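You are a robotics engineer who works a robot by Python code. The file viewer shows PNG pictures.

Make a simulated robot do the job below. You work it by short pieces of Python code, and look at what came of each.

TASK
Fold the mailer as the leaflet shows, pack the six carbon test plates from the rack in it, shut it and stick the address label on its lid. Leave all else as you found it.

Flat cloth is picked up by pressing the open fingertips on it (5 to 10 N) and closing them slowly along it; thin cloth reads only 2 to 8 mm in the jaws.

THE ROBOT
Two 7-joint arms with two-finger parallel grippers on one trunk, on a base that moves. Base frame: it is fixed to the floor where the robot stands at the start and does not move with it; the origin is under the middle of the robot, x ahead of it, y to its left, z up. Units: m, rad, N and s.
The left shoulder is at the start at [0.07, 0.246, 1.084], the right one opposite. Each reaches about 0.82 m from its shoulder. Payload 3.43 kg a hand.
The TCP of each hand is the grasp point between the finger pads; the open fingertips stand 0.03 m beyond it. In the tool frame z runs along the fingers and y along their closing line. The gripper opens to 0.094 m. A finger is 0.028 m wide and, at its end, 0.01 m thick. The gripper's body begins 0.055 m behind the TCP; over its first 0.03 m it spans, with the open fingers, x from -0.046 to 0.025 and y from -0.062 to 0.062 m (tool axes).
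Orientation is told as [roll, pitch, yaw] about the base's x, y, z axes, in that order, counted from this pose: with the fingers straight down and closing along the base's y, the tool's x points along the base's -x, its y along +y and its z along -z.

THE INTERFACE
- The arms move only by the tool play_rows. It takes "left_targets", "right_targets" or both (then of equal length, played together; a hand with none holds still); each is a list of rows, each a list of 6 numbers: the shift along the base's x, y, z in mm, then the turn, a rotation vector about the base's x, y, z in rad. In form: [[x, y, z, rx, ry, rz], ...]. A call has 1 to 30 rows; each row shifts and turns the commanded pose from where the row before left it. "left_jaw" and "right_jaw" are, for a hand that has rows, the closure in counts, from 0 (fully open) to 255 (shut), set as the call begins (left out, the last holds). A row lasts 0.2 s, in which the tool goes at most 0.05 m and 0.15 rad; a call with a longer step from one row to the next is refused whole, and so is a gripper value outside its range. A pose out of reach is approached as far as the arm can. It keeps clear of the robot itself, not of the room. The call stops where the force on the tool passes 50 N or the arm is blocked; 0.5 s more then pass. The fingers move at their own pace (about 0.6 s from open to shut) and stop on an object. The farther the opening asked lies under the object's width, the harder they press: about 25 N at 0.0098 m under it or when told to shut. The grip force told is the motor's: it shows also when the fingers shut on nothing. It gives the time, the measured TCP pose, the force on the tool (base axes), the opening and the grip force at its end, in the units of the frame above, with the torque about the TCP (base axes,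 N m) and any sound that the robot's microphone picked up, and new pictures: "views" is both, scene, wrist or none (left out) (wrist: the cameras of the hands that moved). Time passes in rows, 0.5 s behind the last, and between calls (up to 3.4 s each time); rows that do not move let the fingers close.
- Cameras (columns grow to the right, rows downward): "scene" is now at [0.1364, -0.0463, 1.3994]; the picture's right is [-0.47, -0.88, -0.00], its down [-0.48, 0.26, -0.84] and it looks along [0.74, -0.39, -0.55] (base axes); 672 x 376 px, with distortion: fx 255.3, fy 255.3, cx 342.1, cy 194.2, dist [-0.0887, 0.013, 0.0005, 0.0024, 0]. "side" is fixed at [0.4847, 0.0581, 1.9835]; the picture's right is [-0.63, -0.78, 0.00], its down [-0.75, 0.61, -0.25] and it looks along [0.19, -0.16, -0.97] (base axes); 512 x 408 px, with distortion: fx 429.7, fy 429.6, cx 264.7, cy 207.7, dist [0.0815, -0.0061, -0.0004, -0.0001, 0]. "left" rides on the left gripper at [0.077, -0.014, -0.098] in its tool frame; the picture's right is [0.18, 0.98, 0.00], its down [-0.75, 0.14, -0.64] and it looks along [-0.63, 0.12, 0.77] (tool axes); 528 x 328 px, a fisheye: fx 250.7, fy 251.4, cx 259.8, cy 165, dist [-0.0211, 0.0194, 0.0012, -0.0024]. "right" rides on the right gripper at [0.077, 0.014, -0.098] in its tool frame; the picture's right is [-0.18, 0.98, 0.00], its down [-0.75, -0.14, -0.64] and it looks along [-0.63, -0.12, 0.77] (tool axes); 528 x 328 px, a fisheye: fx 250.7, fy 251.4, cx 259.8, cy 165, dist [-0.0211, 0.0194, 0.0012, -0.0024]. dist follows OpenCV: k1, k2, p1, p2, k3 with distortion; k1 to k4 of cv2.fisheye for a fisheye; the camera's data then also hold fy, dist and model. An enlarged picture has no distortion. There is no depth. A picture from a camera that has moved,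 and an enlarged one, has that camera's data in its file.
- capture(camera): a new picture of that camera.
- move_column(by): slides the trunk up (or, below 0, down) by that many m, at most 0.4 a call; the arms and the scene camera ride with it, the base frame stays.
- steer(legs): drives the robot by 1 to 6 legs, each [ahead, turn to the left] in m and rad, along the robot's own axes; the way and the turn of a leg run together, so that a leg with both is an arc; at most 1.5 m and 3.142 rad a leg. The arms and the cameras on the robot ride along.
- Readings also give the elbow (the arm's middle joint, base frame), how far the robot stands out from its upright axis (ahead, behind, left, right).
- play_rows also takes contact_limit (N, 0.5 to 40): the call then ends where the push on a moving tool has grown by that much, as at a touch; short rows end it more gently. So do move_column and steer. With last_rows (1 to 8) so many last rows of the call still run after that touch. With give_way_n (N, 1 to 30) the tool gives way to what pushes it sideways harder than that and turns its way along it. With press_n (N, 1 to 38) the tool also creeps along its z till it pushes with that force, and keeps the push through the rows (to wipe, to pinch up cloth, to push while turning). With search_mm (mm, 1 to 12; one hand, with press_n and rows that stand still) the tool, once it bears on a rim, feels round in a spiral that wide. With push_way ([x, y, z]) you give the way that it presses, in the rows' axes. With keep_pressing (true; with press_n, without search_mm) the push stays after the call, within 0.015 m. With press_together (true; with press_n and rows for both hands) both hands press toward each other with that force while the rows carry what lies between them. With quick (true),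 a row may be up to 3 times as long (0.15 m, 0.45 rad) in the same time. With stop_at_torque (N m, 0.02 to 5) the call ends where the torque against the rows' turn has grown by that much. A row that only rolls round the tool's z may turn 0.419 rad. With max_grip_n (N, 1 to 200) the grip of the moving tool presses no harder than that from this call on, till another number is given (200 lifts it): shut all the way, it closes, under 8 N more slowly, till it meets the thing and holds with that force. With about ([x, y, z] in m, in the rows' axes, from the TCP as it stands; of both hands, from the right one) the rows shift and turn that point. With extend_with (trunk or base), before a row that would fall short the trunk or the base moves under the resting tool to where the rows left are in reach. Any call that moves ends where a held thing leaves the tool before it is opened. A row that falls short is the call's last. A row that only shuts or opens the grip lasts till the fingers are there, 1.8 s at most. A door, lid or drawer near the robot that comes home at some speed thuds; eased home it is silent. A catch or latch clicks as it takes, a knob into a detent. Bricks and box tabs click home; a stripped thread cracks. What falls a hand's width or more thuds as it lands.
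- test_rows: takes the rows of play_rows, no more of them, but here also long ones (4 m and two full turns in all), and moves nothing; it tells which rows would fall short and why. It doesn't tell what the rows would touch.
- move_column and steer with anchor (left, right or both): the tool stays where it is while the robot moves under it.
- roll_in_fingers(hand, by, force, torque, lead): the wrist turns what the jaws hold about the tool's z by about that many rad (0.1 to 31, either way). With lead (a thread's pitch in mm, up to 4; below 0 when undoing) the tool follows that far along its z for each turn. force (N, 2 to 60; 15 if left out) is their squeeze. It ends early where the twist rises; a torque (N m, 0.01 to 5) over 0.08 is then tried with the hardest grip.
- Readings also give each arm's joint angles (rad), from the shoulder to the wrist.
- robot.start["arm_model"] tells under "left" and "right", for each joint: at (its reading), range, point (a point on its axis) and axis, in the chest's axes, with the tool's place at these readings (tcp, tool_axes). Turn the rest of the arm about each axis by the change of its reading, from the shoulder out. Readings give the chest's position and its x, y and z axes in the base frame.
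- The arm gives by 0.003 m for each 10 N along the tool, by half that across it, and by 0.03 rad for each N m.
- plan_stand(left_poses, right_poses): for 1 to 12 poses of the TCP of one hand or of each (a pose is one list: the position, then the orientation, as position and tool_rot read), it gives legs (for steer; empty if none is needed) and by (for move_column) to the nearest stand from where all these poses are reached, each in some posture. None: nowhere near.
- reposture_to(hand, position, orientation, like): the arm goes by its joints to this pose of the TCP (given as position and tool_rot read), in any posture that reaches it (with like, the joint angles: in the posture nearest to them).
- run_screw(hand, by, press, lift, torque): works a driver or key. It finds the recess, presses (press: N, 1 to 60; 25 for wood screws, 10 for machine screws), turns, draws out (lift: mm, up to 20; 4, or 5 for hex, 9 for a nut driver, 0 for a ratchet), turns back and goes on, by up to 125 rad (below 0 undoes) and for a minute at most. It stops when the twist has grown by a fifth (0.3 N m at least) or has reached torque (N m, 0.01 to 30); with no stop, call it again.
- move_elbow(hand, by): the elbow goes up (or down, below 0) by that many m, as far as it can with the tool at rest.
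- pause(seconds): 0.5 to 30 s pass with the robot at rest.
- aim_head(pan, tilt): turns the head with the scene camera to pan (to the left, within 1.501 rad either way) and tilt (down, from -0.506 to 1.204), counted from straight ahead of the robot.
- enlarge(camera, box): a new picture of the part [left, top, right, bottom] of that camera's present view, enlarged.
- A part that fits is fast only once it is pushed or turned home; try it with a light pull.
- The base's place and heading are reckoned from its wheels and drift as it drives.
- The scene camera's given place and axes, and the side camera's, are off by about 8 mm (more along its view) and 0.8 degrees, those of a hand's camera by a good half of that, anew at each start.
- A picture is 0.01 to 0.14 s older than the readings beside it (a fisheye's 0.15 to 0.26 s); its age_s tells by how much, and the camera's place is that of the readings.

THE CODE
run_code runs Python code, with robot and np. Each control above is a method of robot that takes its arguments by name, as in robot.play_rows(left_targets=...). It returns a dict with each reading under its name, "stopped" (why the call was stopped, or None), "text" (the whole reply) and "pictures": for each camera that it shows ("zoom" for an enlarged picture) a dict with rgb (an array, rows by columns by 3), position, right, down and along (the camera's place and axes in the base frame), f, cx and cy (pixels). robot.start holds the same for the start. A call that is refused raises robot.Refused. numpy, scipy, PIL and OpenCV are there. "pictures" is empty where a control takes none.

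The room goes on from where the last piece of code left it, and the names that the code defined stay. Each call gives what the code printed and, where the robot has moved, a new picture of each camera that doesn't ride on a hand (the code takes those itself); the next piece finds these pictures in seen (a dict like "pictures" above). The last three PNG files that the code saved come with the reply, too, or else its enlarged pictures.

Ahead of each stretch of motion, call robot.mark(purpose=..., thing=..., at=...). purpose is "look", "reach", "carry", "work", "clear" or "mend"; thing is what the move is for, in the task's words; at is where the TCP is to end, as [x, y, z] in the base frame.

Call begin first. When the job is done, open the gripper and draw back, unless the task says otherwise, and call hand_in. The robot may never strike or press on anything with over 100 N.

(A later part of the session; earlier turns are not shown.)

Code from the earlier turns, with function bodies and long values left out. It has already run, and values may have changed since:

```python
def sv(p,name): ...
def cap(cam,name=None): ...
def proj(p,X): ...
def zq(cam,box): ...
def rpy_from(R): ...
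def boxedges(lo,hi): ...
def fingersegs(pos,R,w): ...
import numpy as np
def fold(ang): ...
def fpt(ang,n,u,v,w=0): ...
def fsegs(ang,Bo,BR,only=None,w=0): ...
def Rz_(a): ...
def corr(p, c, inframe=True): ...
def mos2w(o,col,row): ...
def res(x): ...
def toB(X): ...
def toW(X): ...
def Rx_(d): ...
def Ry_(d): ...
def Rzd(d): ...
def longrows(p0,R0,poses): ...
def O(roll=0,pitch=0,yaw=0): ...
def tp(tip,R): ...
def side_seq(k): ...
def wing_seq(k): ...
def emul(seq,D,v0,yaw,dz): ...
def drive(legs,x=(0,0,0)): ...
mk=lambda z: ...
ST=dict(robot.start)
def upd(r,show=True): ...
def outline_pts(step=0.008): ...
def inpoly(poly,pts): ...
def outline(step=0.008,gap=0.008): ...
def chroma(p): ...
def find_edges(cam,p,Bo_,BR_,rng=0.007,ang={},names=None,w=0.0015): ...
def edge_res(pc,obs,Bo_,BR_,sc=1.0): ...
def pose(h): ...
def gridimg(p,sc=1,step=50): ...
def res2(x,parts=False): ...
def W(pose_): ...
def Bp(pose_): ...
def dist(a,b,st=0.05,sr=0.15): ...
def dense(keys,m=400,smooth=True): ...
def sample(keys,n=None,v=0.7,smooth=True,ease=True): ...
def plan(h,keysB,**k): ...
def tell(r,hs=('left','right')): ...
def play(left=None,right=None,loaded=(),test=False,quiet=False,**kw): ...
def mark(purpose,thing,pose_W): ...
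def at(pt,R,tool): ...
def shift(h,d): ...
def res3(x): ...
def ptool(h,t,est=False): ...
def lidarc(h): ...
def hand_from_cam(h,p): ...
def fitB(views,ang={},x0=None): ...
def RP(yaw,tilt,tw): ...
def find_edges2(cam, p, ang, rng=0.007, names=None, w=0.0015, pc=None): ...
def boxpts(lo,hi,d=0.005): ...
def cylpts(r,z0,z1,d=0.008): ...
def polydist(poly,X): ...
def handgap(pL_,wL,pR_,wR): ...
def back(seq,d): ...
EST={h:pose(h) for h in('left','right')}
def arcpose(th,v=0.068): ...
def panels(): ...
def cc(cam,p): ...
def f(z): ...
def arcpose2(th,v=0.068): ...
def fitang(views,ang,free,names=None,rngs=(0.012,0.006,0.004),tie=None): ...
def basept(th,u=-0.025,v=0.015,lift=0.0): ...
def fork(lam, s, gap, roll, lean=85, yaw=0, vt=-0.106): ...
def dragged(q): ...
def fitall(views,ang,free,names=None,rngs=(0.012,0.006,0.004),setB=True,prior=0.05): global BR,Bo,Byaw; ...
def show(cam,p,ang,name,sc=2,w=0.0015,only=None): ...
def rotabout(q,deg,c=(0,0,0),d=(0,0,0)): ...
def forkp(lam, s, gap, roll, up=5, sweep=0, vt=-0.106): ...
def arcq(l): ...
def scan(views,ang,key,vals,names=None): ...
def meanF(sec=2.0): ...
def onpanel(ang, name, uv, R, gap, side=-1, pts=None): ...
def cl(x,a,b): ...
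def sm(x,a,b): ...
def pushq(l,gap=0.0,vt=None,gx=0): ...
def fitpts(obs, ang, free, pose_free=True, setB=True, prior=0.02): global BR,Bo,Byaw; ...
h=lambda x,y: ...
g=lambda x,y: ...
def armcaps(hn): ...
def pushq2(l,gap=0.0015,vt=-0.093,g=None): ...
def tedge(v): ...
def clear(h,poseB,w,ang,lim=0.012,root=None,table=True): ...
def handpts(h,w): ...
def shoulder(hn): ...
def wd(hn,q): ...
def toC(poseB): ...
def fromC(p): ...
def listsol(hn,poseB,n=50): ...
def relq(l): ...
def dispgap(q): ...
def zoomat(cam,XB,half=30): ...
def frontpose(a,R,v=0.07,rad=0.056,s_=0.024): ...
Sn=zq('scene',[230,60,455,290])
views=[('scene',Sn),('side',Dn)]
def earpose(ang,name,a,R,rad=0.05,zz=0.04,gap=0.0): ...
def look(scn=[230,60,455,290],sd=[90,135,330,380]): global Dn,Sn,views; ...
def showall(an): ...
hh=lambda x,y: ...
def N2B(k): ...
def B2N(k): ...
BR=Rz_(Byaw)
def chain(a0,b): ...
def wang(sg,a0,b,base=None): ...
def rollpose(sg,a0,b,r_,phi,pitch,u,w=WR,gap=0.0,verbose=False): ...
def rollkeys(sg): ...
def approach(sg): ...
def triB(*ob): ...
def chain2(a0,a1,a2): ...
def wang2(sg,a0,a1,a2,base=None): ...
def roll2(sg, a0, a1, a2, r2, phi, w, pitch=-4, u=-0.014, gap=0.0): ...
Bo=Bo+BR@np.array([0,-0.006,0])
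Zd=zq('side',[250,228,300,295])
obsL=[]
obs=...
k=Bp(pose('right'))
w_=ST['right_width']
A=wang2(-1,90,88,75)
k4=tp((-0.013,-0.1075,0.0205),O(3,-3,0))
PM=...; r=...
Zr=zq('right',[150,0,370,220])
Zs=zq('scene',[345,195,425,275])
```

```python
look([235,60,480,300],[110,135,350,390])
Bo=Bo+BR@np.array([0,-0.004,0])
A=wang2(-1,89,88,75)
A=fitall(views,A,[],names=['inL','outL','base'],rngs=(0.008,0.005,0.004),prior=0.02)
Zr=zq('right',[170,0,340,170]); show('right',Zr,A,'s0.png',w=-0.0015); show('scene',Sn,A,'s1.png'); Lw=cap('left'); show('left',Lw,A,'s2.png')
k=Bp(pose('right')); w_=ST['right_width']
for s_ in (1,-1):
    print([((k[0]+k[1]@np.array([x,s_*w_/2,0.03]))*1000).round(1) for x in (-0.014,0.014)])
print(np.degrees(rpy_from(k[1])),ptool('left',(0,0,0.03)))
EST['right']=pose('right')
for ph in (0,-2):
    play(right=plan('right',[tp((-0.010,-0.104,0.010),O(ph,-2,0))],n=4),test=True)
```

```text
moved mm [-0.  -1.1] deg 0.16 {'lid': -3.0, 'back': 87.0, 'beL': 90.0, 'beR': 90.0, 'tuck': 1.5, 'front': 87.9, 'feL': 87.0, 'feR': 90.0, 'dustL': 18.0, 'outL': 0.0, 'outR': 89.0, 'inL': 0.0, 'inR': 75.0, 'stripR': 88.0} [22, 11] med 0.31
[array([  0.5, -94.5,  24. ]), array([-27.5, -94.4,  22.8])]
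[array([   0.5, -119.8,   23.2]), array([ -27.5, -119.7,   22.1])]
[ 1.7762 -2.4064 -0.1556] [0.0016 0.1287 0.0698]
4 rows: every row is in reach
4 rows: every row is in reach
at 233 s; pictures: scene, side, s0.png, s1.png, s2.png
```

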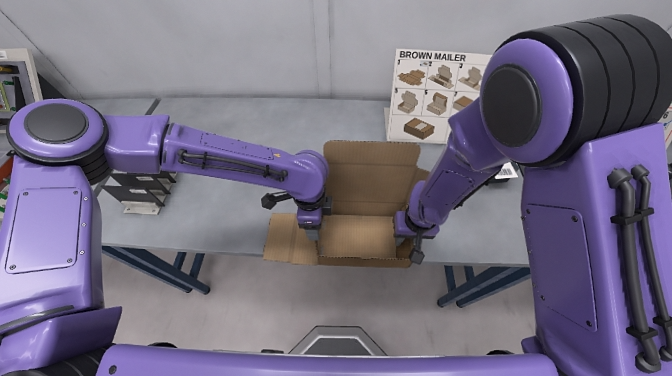

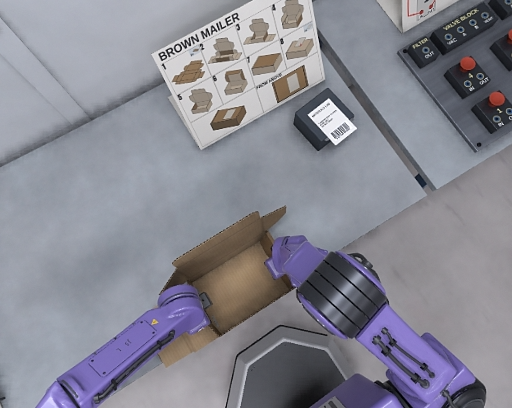

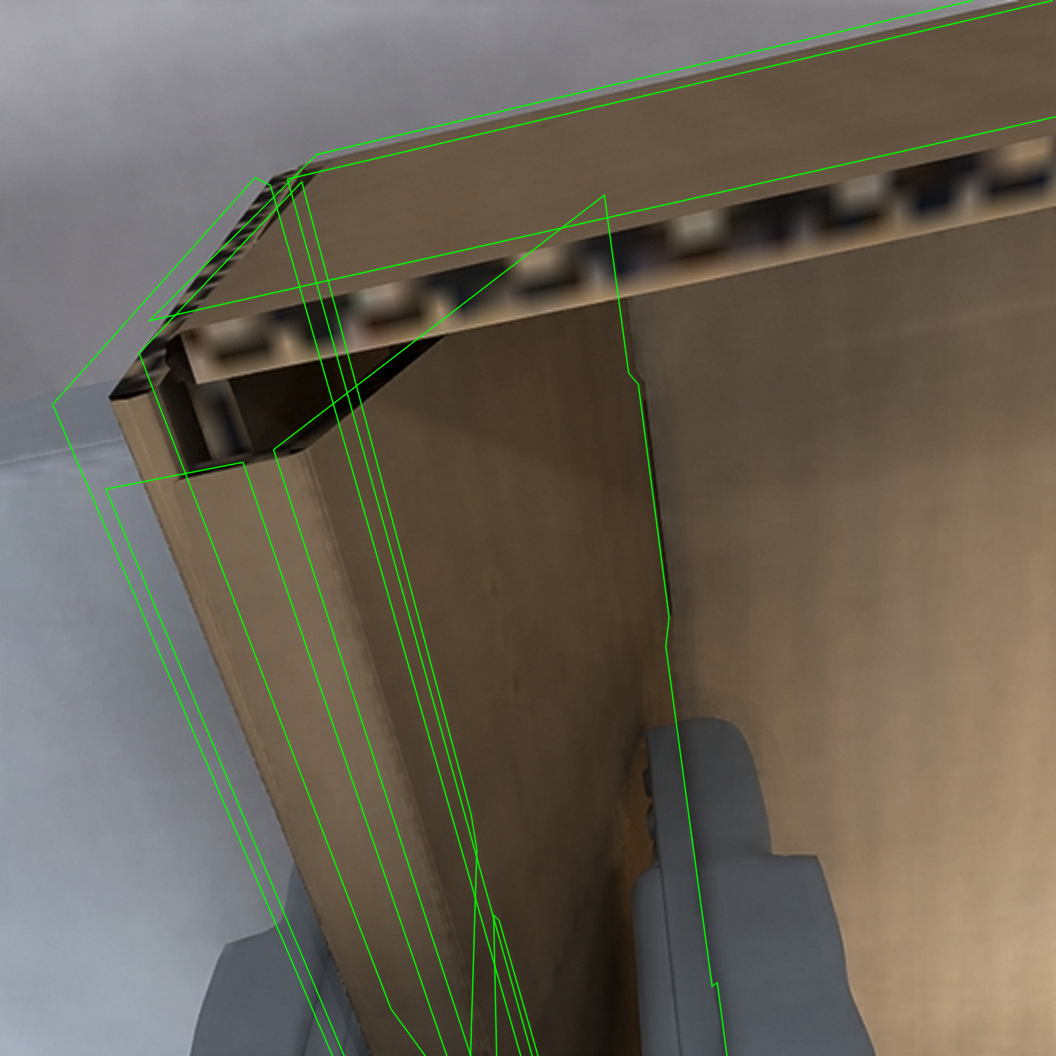

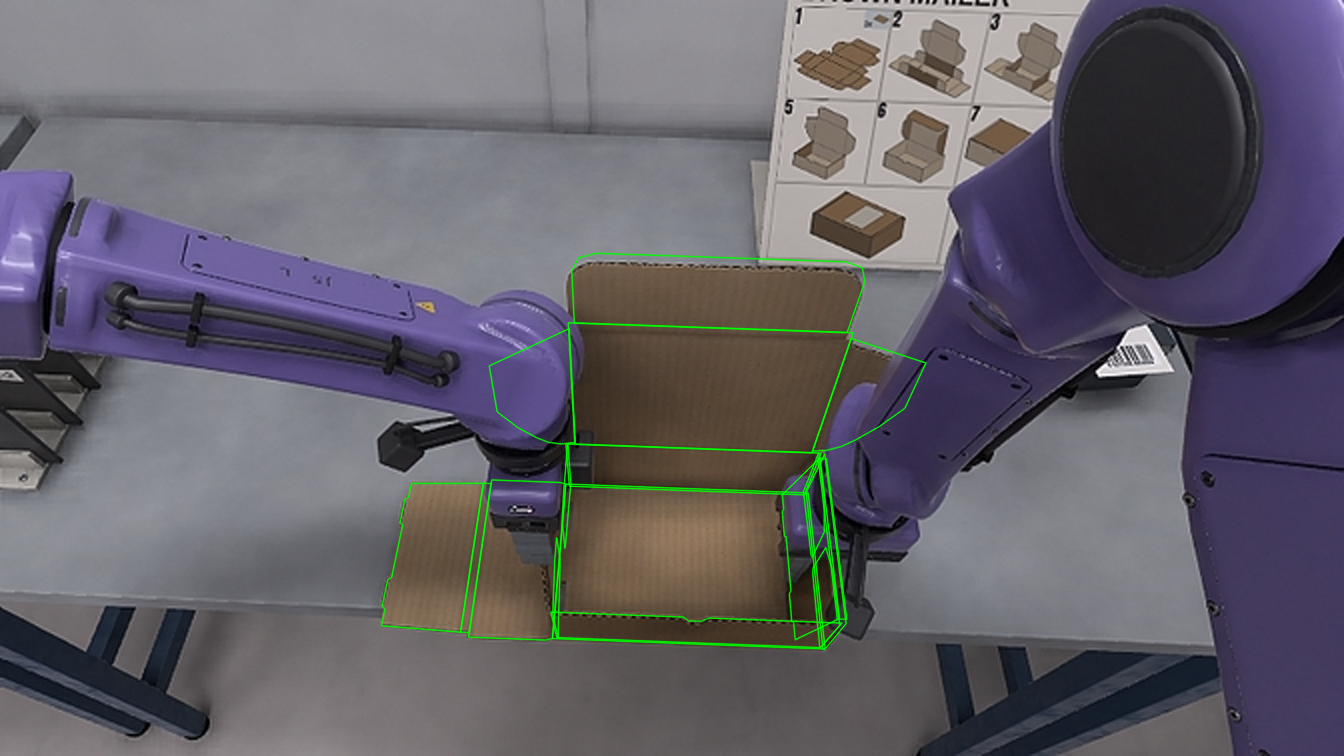

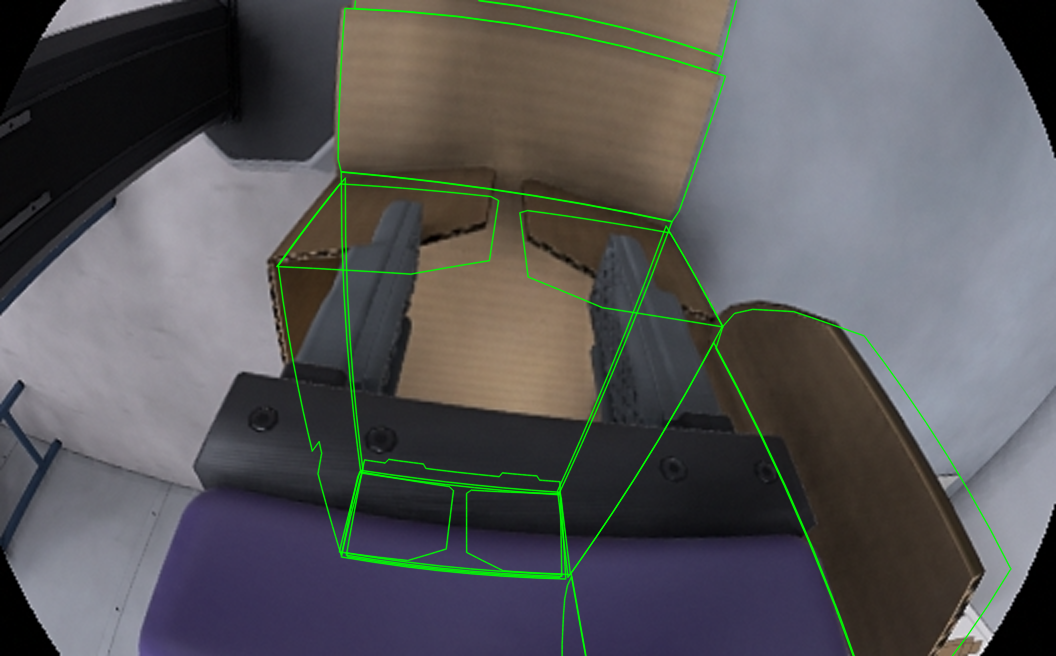

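```python
k4=tp((-0.008,-0.1045,0.0100),O(-3.5,-2,0))
PM=plan('right',[tp((-0.011,-0.1055,0.019),O(0,-2,0)),k4],n=5)
print(robot.test_rows(right_targets=longrows(*EST['right'],PM))['text'], clear('right',k4,0.036,wang2(-1,91,88,72),lim=0.02))
mark('work','right inner wall (tabs into their slots)',W(k4))
r=play(right=PM,loaded=('right',),right_jaw=157,max_grip_n=200)
Zr=zq('right',[150,0,370,220]); sv(Zr,'s0.png')
k=Bp(pose('right')); w_=ST['right_width']
for s_ in (1,-1):
    print([((k[0]+k[1]@np.array([x,s_*w_/2,0.03]))*1000).round(1) for x in (-0.014,0.014)])
```

```text
right hand would fall short: row 4 (row 4: the arm would meet the robot's body; short by 0.003 m and 0.017 rad; another posture of the arm reaches the last pose; with extend_with the robot looks for a place from which the rows are in reach) {'f+:table': 9.3, 'f+:base': 6.3, 'f+:inR': -0.9, 'f-:table': 12.1, 'f-:base': 9.9, 'f-:feR': 3.0, 'f-:beR': 4.3, 'f-:outR': 0.2, 'f-:stripR': 0.2, 'f-:inR': 7.8}
t 234.5 stopped: None
left tip [  1.4 128.5  69.7] rpy [  0.2  -0.3 -90.6] F [0.  0.7 2.5] T [-0.01  0.01 -0.01] w 0.0564 g 0.1 q [ 1.88  0.41  0.98  1.92 -1.1  -1.23  0.13] el [-0.08  0.41  0.45]
right tip [  -9.7 -105.9   15.2] rpy [-2.1 -2.5  0.2] F [-0.3 -1.1  1.5] T [0.04 0.   0.  ] w 0.0363 g 1.0 q [ 2.33 -0.3   0.11  2.09 -2.78  0.22  3.  ] el [-0.12 -0.09  0.56]
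  > right hand out of reach, approached as far as the arm can: row 4 (row 4: the arm would meet the robot's body; short by 0.004 m and 0.017 rad)
  > right joints allow a turn about the tool's z of: [0.0, -5.934]
[array([  4.3, -87.7,  15.2]), array([-23.7, -87.8,  14. ])]
[array([   4.4, -124. ,   16.5]), array([ -23.6, -124.1,   15.3])]
at 235 s; pictures: scene, side, s0.png
```

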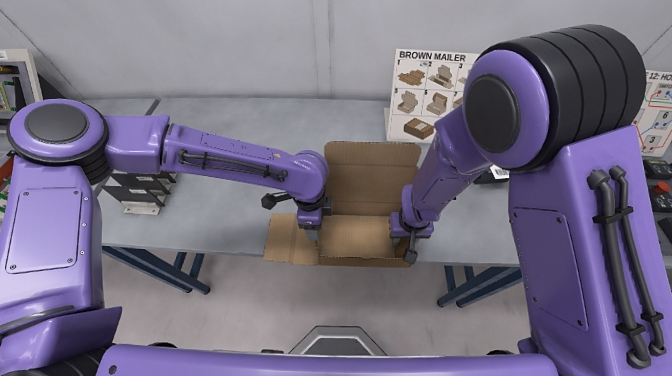

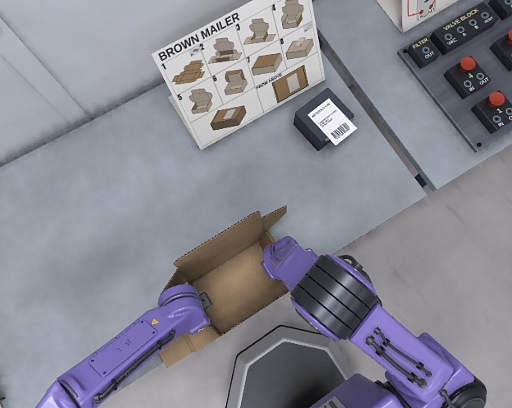

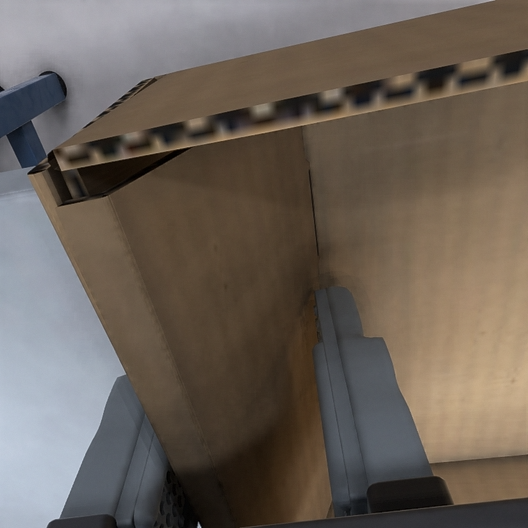

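```python
EST['right']=pose('right')
k5=tp((-0.0095,-0.1065,0.0152),O(0.8,-2.5,0))
PM=plan('right',[k5],n=4,ease=False)
print(robot.test_rows(right_targets=longrows(*EST['right'],PM))['text'])
r=play(right=PM+[PM[-1]]*2,loaded=('right',),right_jaw=255,max_grip_n=18)
print([l for l in r['text'].split('\n') if 'sound' in l.lower() or 'click' in l.lower()], [k for k in r.keys() if not k.startswith(('left_','right_'))])
Zr=zq('right',[150,0,370,220]); sv(Zr,'s0.png')
Zs=zq('scene',[345,195,425,275]); sv(Zs,'s1.png')
```

```text
every row is in reach
t 236.5 stopped: None
left tip [  1.5 128.4  69.7] rpy [  0.2  -0.2 -90.6] F [-0.1  0.3  1.9] T [-0.    0.03  0.03] w 0.0564 g 0.1 q [ 1.88  0.41  0.98  1.92 -1.1  -1.23  0.13] el [-0.09  0.41  0.46]
right tip [  -8.8 -104.3   14.8] rpy [ 1.3 -2.5  0. ] F [0.2 0.  3.7] T [0.51 0.07 0.01] w 0.0207 g 13.7 q [ 2.32 -0.22  0.1   2.1  -2.66  0.2   2.82] el [-0.12 -0.12  0.56]
  > right joints allow a turn about the tool's z of: [0.349, -5.934]
[] ['stopped', 'text', 'time_s', "right joints allow a turn about the tool's z of", 'trunk travel left (down, up)', 'robot x, y, heading', 'stands out', 'chest position', 'chest axes', 'head pan, tilt', 'pictures']
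at 237 s; pictures: scene, side, s0.png, s1.png
```

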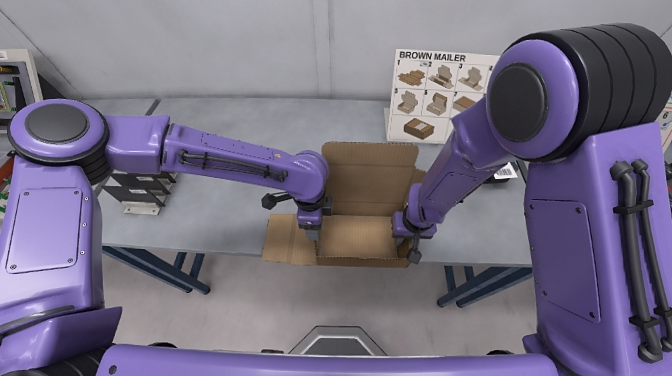

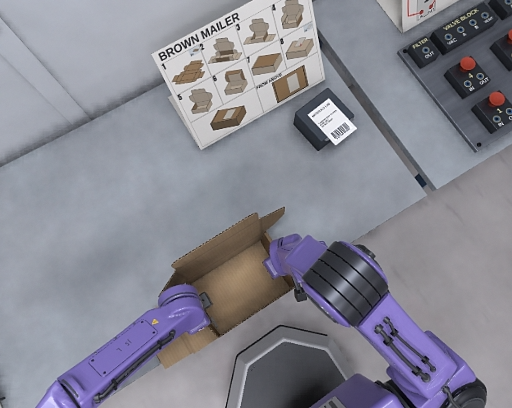

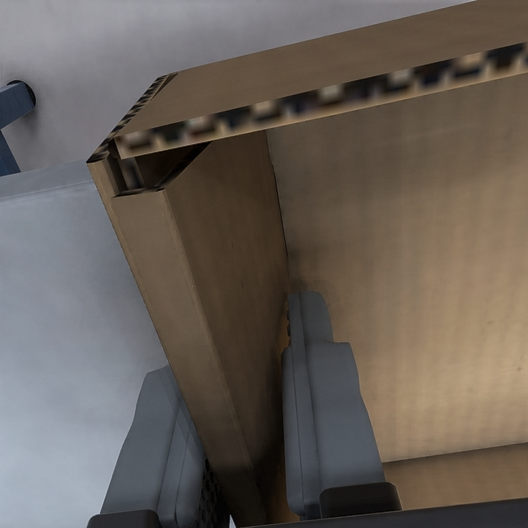

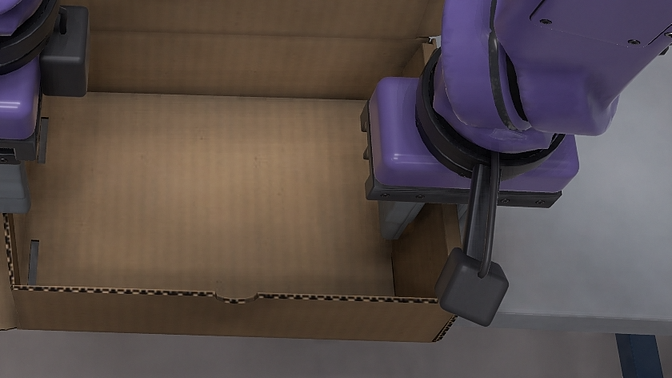

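```python
r=play(right=[EST['right']]*4,loaded=('right',),right_jaw=255,max_grip_n=200)
Zr=zq('right',[150,0,370,220]); sv(Zr,'s0.png')
Zs=zq('scene',[345,195,425,275]); sv(Zs,'s1.png')
```

```text
t 237.4 stopped: None
left tip [  1.4 128.2  69.7] rpy [  0.2  -0.2 -90.6] F [0.3 0.2 3.2] T [ 0.01 -0.01  0.01] w 0.0564 g 0.1 q [ 1.88  0.41  0.98  1.92 -1.1  -1.23  0.13] el [-0.09  0.41  0.46]
right tip [  -9.1 -104.5   15. ] rpy [ 1.5 -2.6  0.1] F [ 0.2 -2.7  3.3] T [0.45 0.08 0.03] w 0.0164 g 25.4 q [ 2.32 -0.22  0.1   2.11 -2.66  0.2   2.82] el [-0.12 -0.11  0.56]
  > right joints allow a turn about the tool's z of: [0.349, -5.934]
at 238 s; pictures: scene, side, s0.png, s1.png
```

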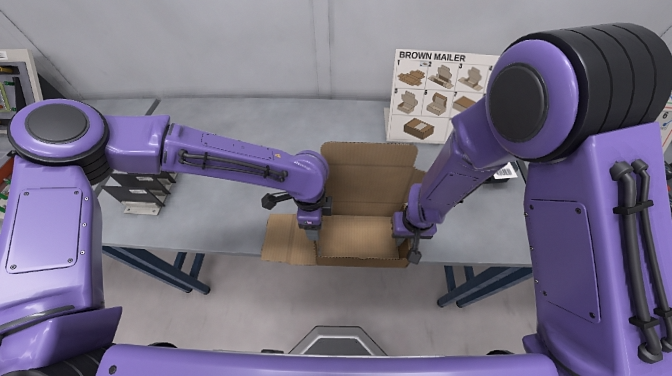

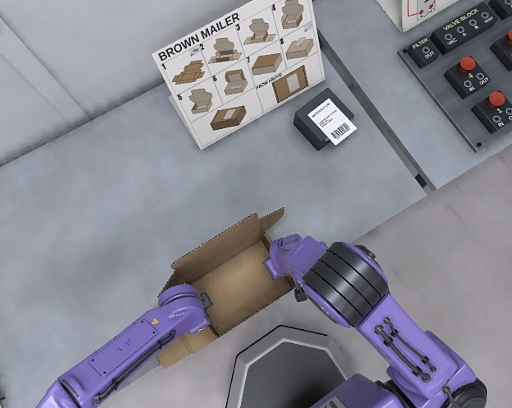

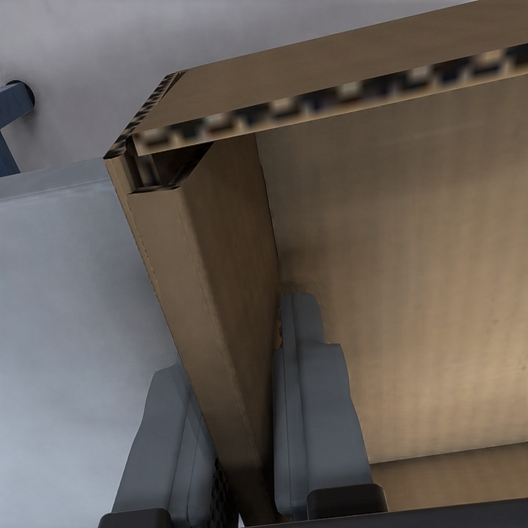

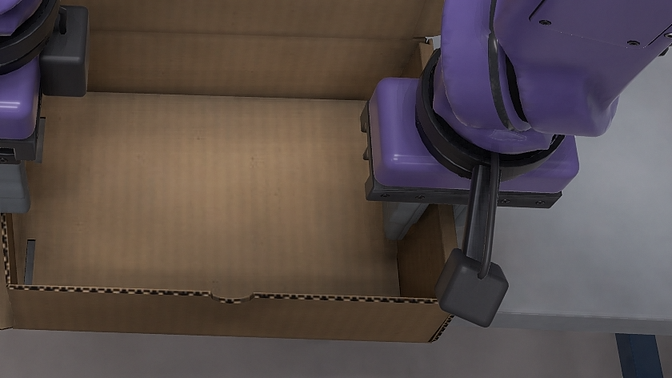

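```python
Zr=zq('right',[240,45,290,125]); sv(Zr,'s0.png')
Zr2=zq('right',[185,25,255,95]); sv(Zr2,'s1.png')
Zs=zq('scene',[383,235,408,262]); sv(Zs,'s2.png')
```

```text
at 238 s; pictures: s0.png, s1.png, s2.png
```

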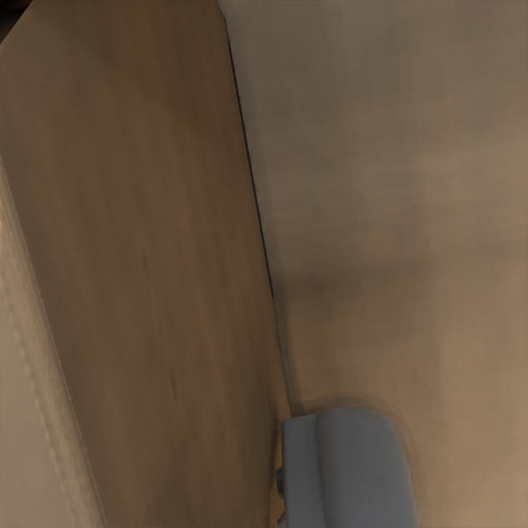

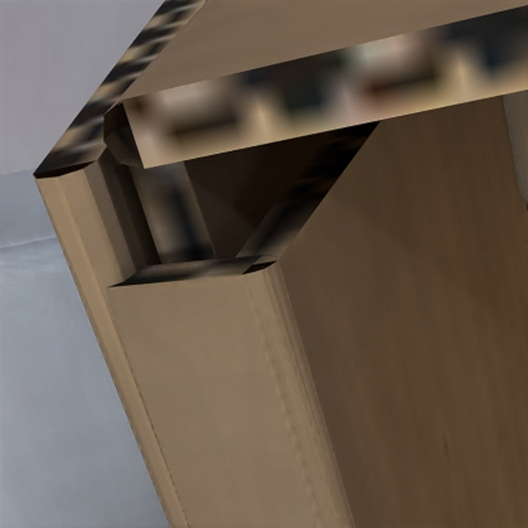

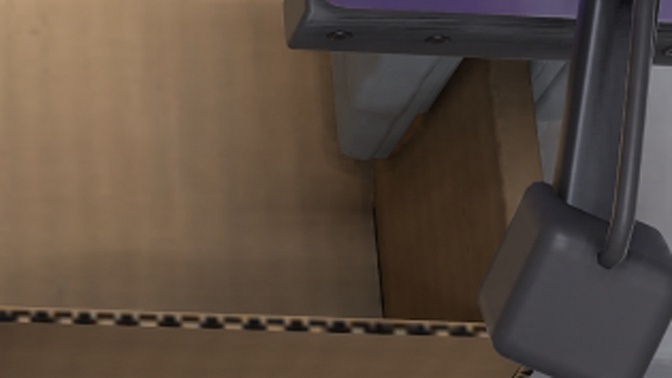

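```python
k=Bp(EST['right']); tip=k[0]+0.03*k[1][:,2]
k6=tp(tip+[0,0.0015,0.0008],Rx_(2.5)@k[1])
PM=plan('right',[k6],n=3,ease=False)
r=play(right=PM+[PM[-1]]*2,loaded=('right',))
Zr=zq('right',[150,0,370,220]); sv(Zr,'s0.png')
Zr=zq('right',[225,45,285,125]); sv(Zr,'s1.png')
Zs=zq('scene',[345,195,425,275]); sv(Zs,'s2.png')
```

```text
t 239.0 stopped: None
left tip [  1.6 128.7  69.7] rpy [  0.2  -0.1 -90.6] F [0.3 0.4 1.8] T [-0.03  0.01  0.  ] w 0.0566 g 0.0 q [ 1.88  0.41  0.98  1.92 -1.1  -1.23  0.13] el [-0.09  0.41  0.46]
right tip [  -8.4 -103.6   15.1] rpy [ 2.1 -2.5  0.2] F [-0.4 -0.   1.6] T [-0.51  0.11 -0.01] w 0.014 g 19.0 q [ 2.32 -0.24  0.09  2.1  -2.51  0.22  2.67] el [-0.12 -0.1   0.56]
  > right joints allow a turn about the tool's z of: [0.524, -5.934]
at 239 s; pictures: scene, side, s0.png, s1.png, s2.png
```

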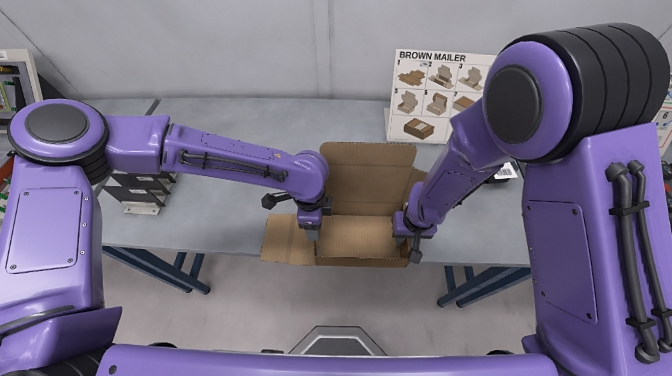

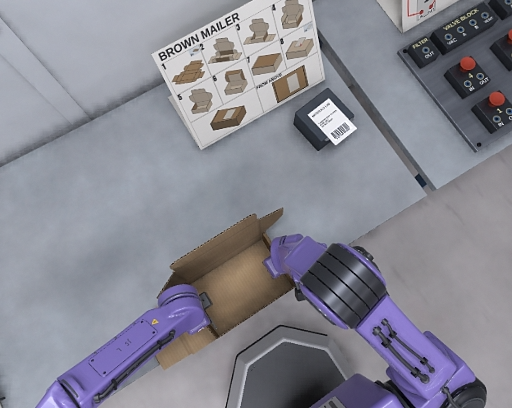

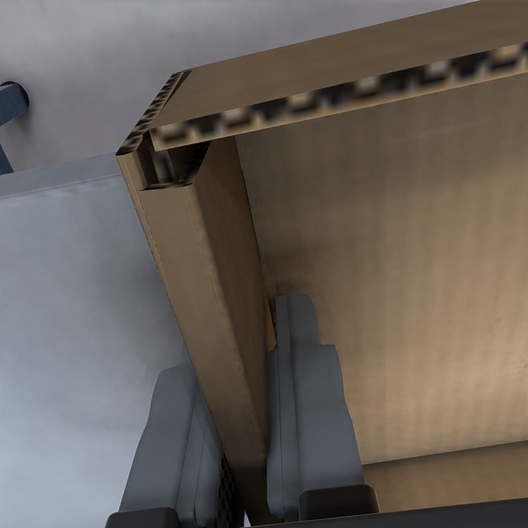

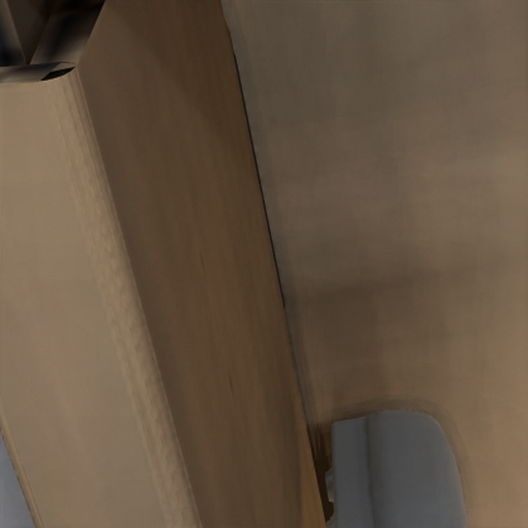

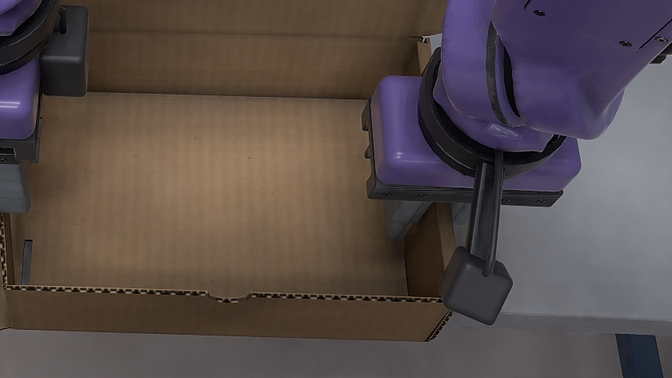

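```python
k=Bp(EST['right']); tip=k[0]+0.03*k[1][:,2]; print(np.degrees(rpy_from(k[1])),tip)
k7=tp(tip+[0,-0.002,-0.001],Rx_(-4.0)@k[1])
PM=plan('right',[k7],n=4,ease=False)
t_=robot.test_rows(right_targets=longrows(*EST['right'],PM))['text']; print(t_)
if 'every row' in t_:
    r=play(right=PM+[PM[-1]]*2,loaded=('right',))
Zr=zq('right',[150,0,370,220]); sv(Zr,'s0.png')
Zr=zq('right',[215,45,285,125]); sv(Zr,'s1.png')
Zs=zq('scene',[345,195,425,275]); sv(Zs,'s2.png')
```

```text
[ 3.3031 -2.4959 -0.144 ] [-0.0095 -0.105   0.016 ]
every row is in reach
t 240.7 stopped: None
left tip [  1.5 128.7  69.6] rpy [  0.2  -0.1 -90.6] F [ 0.7 -0.4  2. ] T [ 0.02 -0.01 -0.04] w 0.0566 g 0.0 q [ 1.88  0.41  0.98  1.92 -1.1  -1.23  0.13] el [-0.09  0.41  0.45]
right tip [  -8.7 -106.6   14.9] rpy [-0.2 -2.5  0.3] F [ 0.8 -0.6  1.2] T [ 0.31 -0.06  0.03] w 0.0139 g 17.8 q [ 2.33 -0.28  0.09  2.1  -2.61  0.22  2.8 ] el [-0.12 -0.09  0.56]
  > right joints allow a turn about the tool's z of: [0.0, -5.934]
at 241 s; pictures: scene, side, s0.png, s1.png, s2.png
```

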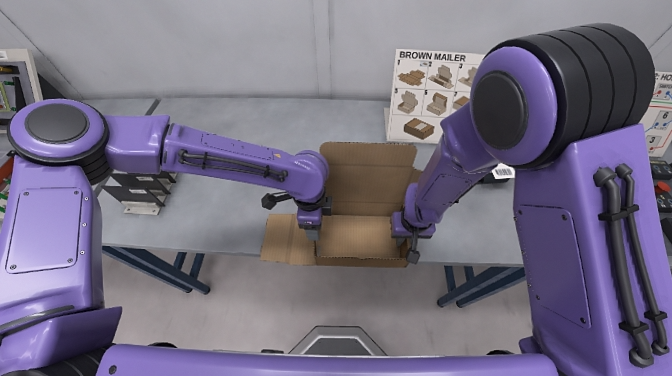

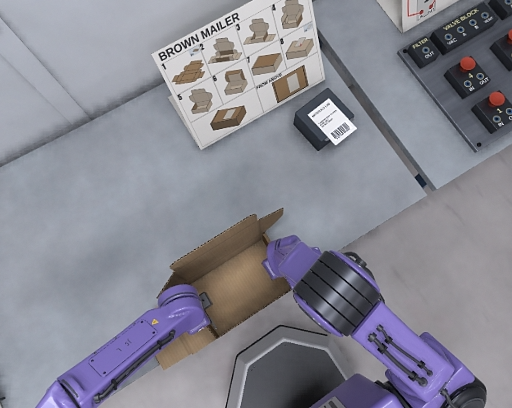

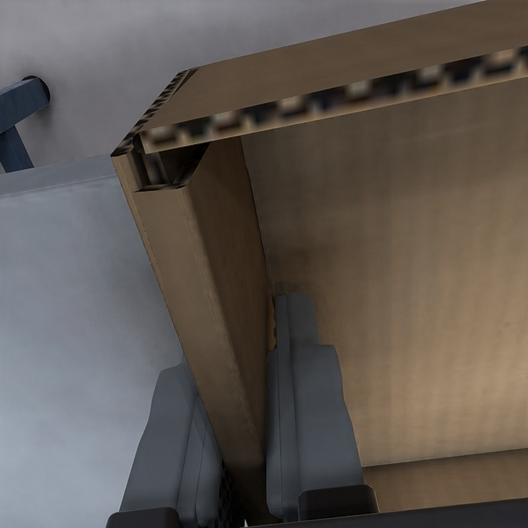

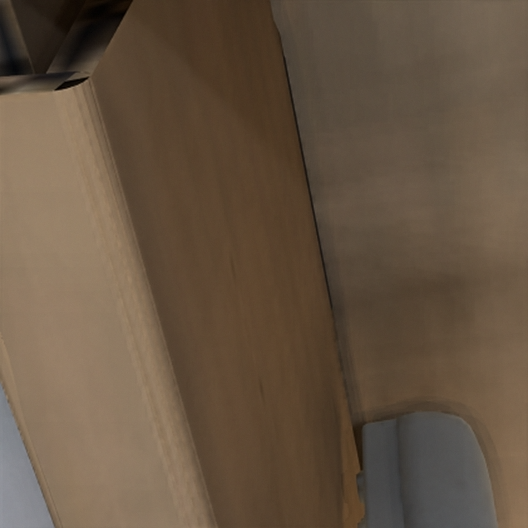

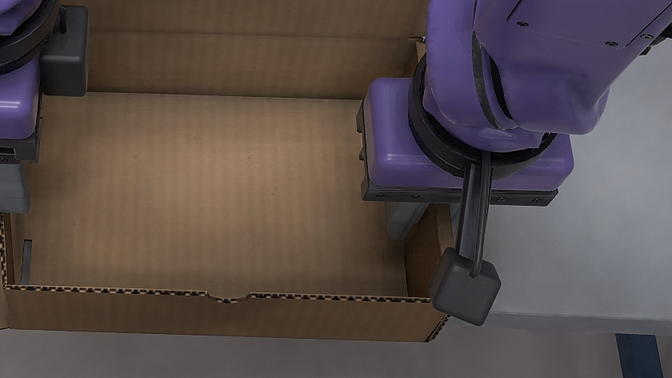

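```python
EST['right']=pose('right')
k=Bp(EST['right']); tip=k[0]+0.03*k[1][:,2]
r=play(right=[EST['right']]*4,right_jaw=255,max_grip_n=11,press_n=18)
k=Bp(EST['right']); tip=k[0]+0.03*k[1][:,2]
k8=tp(tip+[0,-0.007,0],Rx_(-0.6)@k[1])
PM=plan('right',[k8],n=5,ease=False)
t_=robot.test_rows(right_targets=longrows(*EST['right'],PM))['text']; print(t_)
if 'every row' in t_:
    r=play(right=PM+[PM[-1]]*3,press_n=18)
Zr=zq('right',[150,0,370,220]); sv(Zr,'s0.png')
Zr=zq('right',[215,45,285,125]); sv(Zr,'s1.png')
Zs=zq('scene',[345,195,425,275]); sv(Zs,'s2.png')
```

```text
t 241.9 stopped: None
left tip [ -0.2 129.3  69.6] rpy [  0.1  -0.2 -90.6] F [ 1.4 -0.1  2.7] T [ 0.01  0.05 -0.01] w 0.056 g 0.1 q [ 1.88  0.41  0.98  1.92 -1.1  -1.23  0.13] el [-0.09  0.41  0.45]
right tip [  -8.5 -105.7   13.6] rpy [-0.4 -2.6  0.2] F [-0.9 -0.2 15.8] T [0.2  0.02 0.  ] w 0.0142 g 10.8 q [ 2.33 -0.28  0.09  2.1  -2.6   0.22  2.8 ] el [-0.12 -0.09  0.55]
  > right joints allow a turn about the tool's z of: [0.175, -5.934]
every row is in reach
t 243.7 stopped: None
left tip [ -0.1 131.1  69.9] rpy [  0.2  -0.3 -90.5] F [0.4 0.4 2. ] T [-0.01  0.03  0.01] w 0.0567 g 0.2 q [ 1.88  0.41  0.98  1.92 -1.1  -1.23  0.13] el [-0.09  0.41  0.45]
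right tip [ -10.4 -109.8    9.3] rpy [-0.9 -2.6  0.2] F [ 0.8  6.3 16.3] T [0.22 0.01 0.02] w 0.0143 g 11.7 q [ 2.31 -0.28  0.08  2.09 -2.6   0.2   2.79] el [-0.12 -0.1   0.55]
  > right joints allow a turn about the tool's z of: [0.175, -5.934]
  > heard: click, click
at 244 s; pictures: scene, side, s0.png, s1.png, s2.png
```

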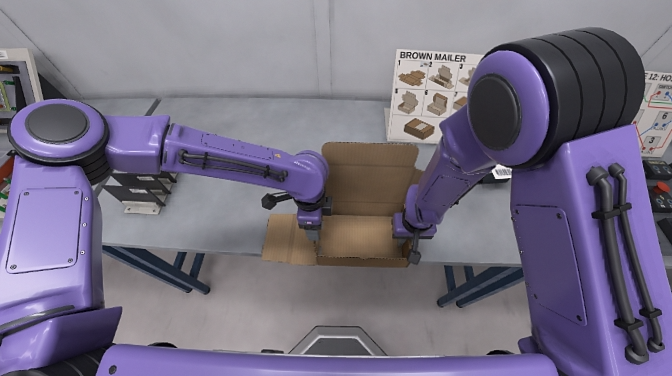

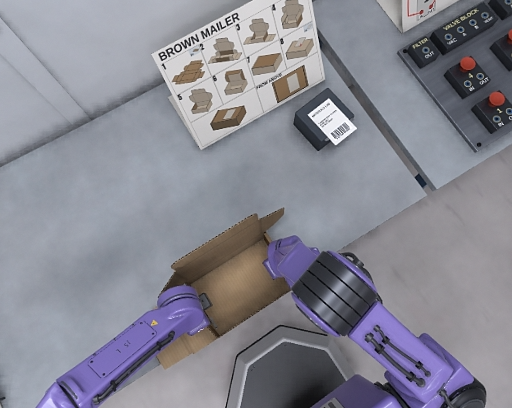

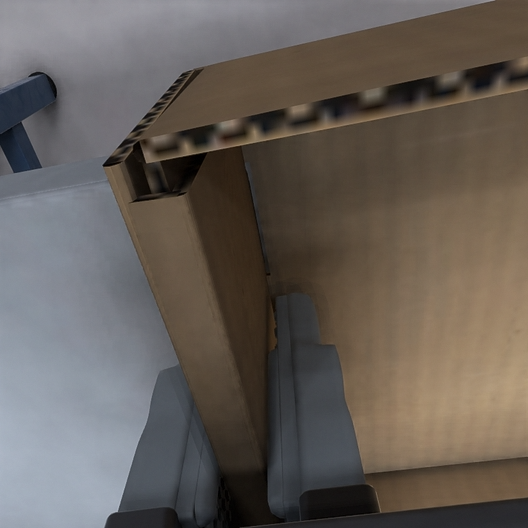

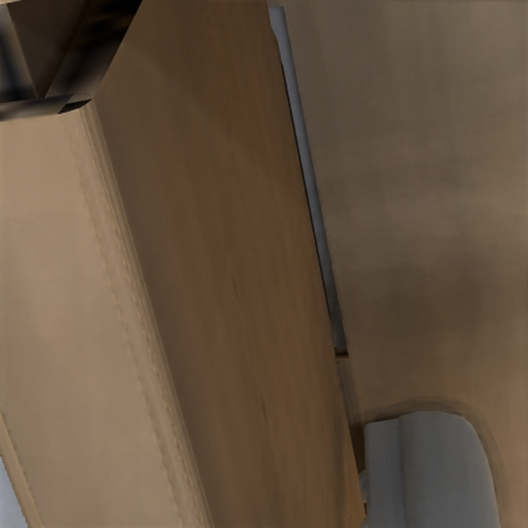

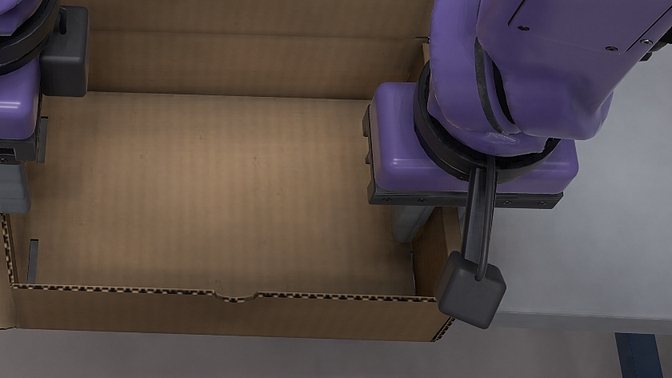

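```python
k=Bp(pose('right')); tip=k[0]+0.03*k[1][:,2]
EST['right']=pose('right')
mark('work','hold the mailer by its right wall',pose('right'))
PM=plan('right',[tp(tip+[0,0.0015,0],Rx_(0.6)@k[1])],n=2,ease=False)
r=play(right=PM+[PM[-1]]*3,right_jaw=255,max_grip_n=200,press_n=24,keep_pressing=True)
look([235,60,480,300],[110,135,350,390])
Bo=Bo+BR@np.array([0,0.004,0])
A=wang2(-1,89,91,90); A.update(feL=82,beL=84)
A=fitall(views,A,[],names=['inL','outL','base'],rngs=(0.008,0.005,0.004),prior=0.02)
showall(A); Zr=zq('right',[170,0,340,170]); show('right',Zr,A,'s0.png',w=-0.0015)
print(ptool('right',(0,0,0.03)),ptool('left',(0,0,0.03)),[round(float(tedge(v)),4) for v in (0,0.24)])
```

```text
t 244.9 stopped: None
left tip [ -1.2 129.5  68.6] rpy [  0.2  -0.3 -90.7] F [-0.2 -0.6  1.4] T [-0.01 -0.    0.03] w 0.0566 g 0.0 q [ 1.88  0.41  0.98  1.92 -1.1  -1.23  0.13] el [-0.09  0.41  0.45]
right tip [ -10.3 -110.1    9. ] rpy [-0.6 -2.7  0.4] F [-0.9  2.7 25.4] T [0.17 0.42 0.01] w 0.0132 g 24.9 q [ 2.31 -0.27  0.08  2.09 -2.6   0.21  2.78] el [-0.12 -0.1   0.55]
  > right joints allow a turn about the tool's z of: [0.349, -5.934]
moved mm [-0.2  0.5] deg 0.5 {'lid': -3.0, 'back': 87.0, 'beL': 84.0, 'beR': 90.0, 'tuck': 1.5, 'front': 87.9, 'feL': 82.0, 'feR': 90.0, 'dustL': 18.0, 'outL': 0.0, 'outR': 89.0, 'inL': 0.0, 'inR': 90.0, 'stripR': 91.0} [22, 12] med 0.32
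[-0.0111 -0.1145  0.009 ] [0.     0.125  0.0686] [-0.0557, -0.05]
at 245 s; pictures: scene, side, s1.png, s2.png, s0.png
```

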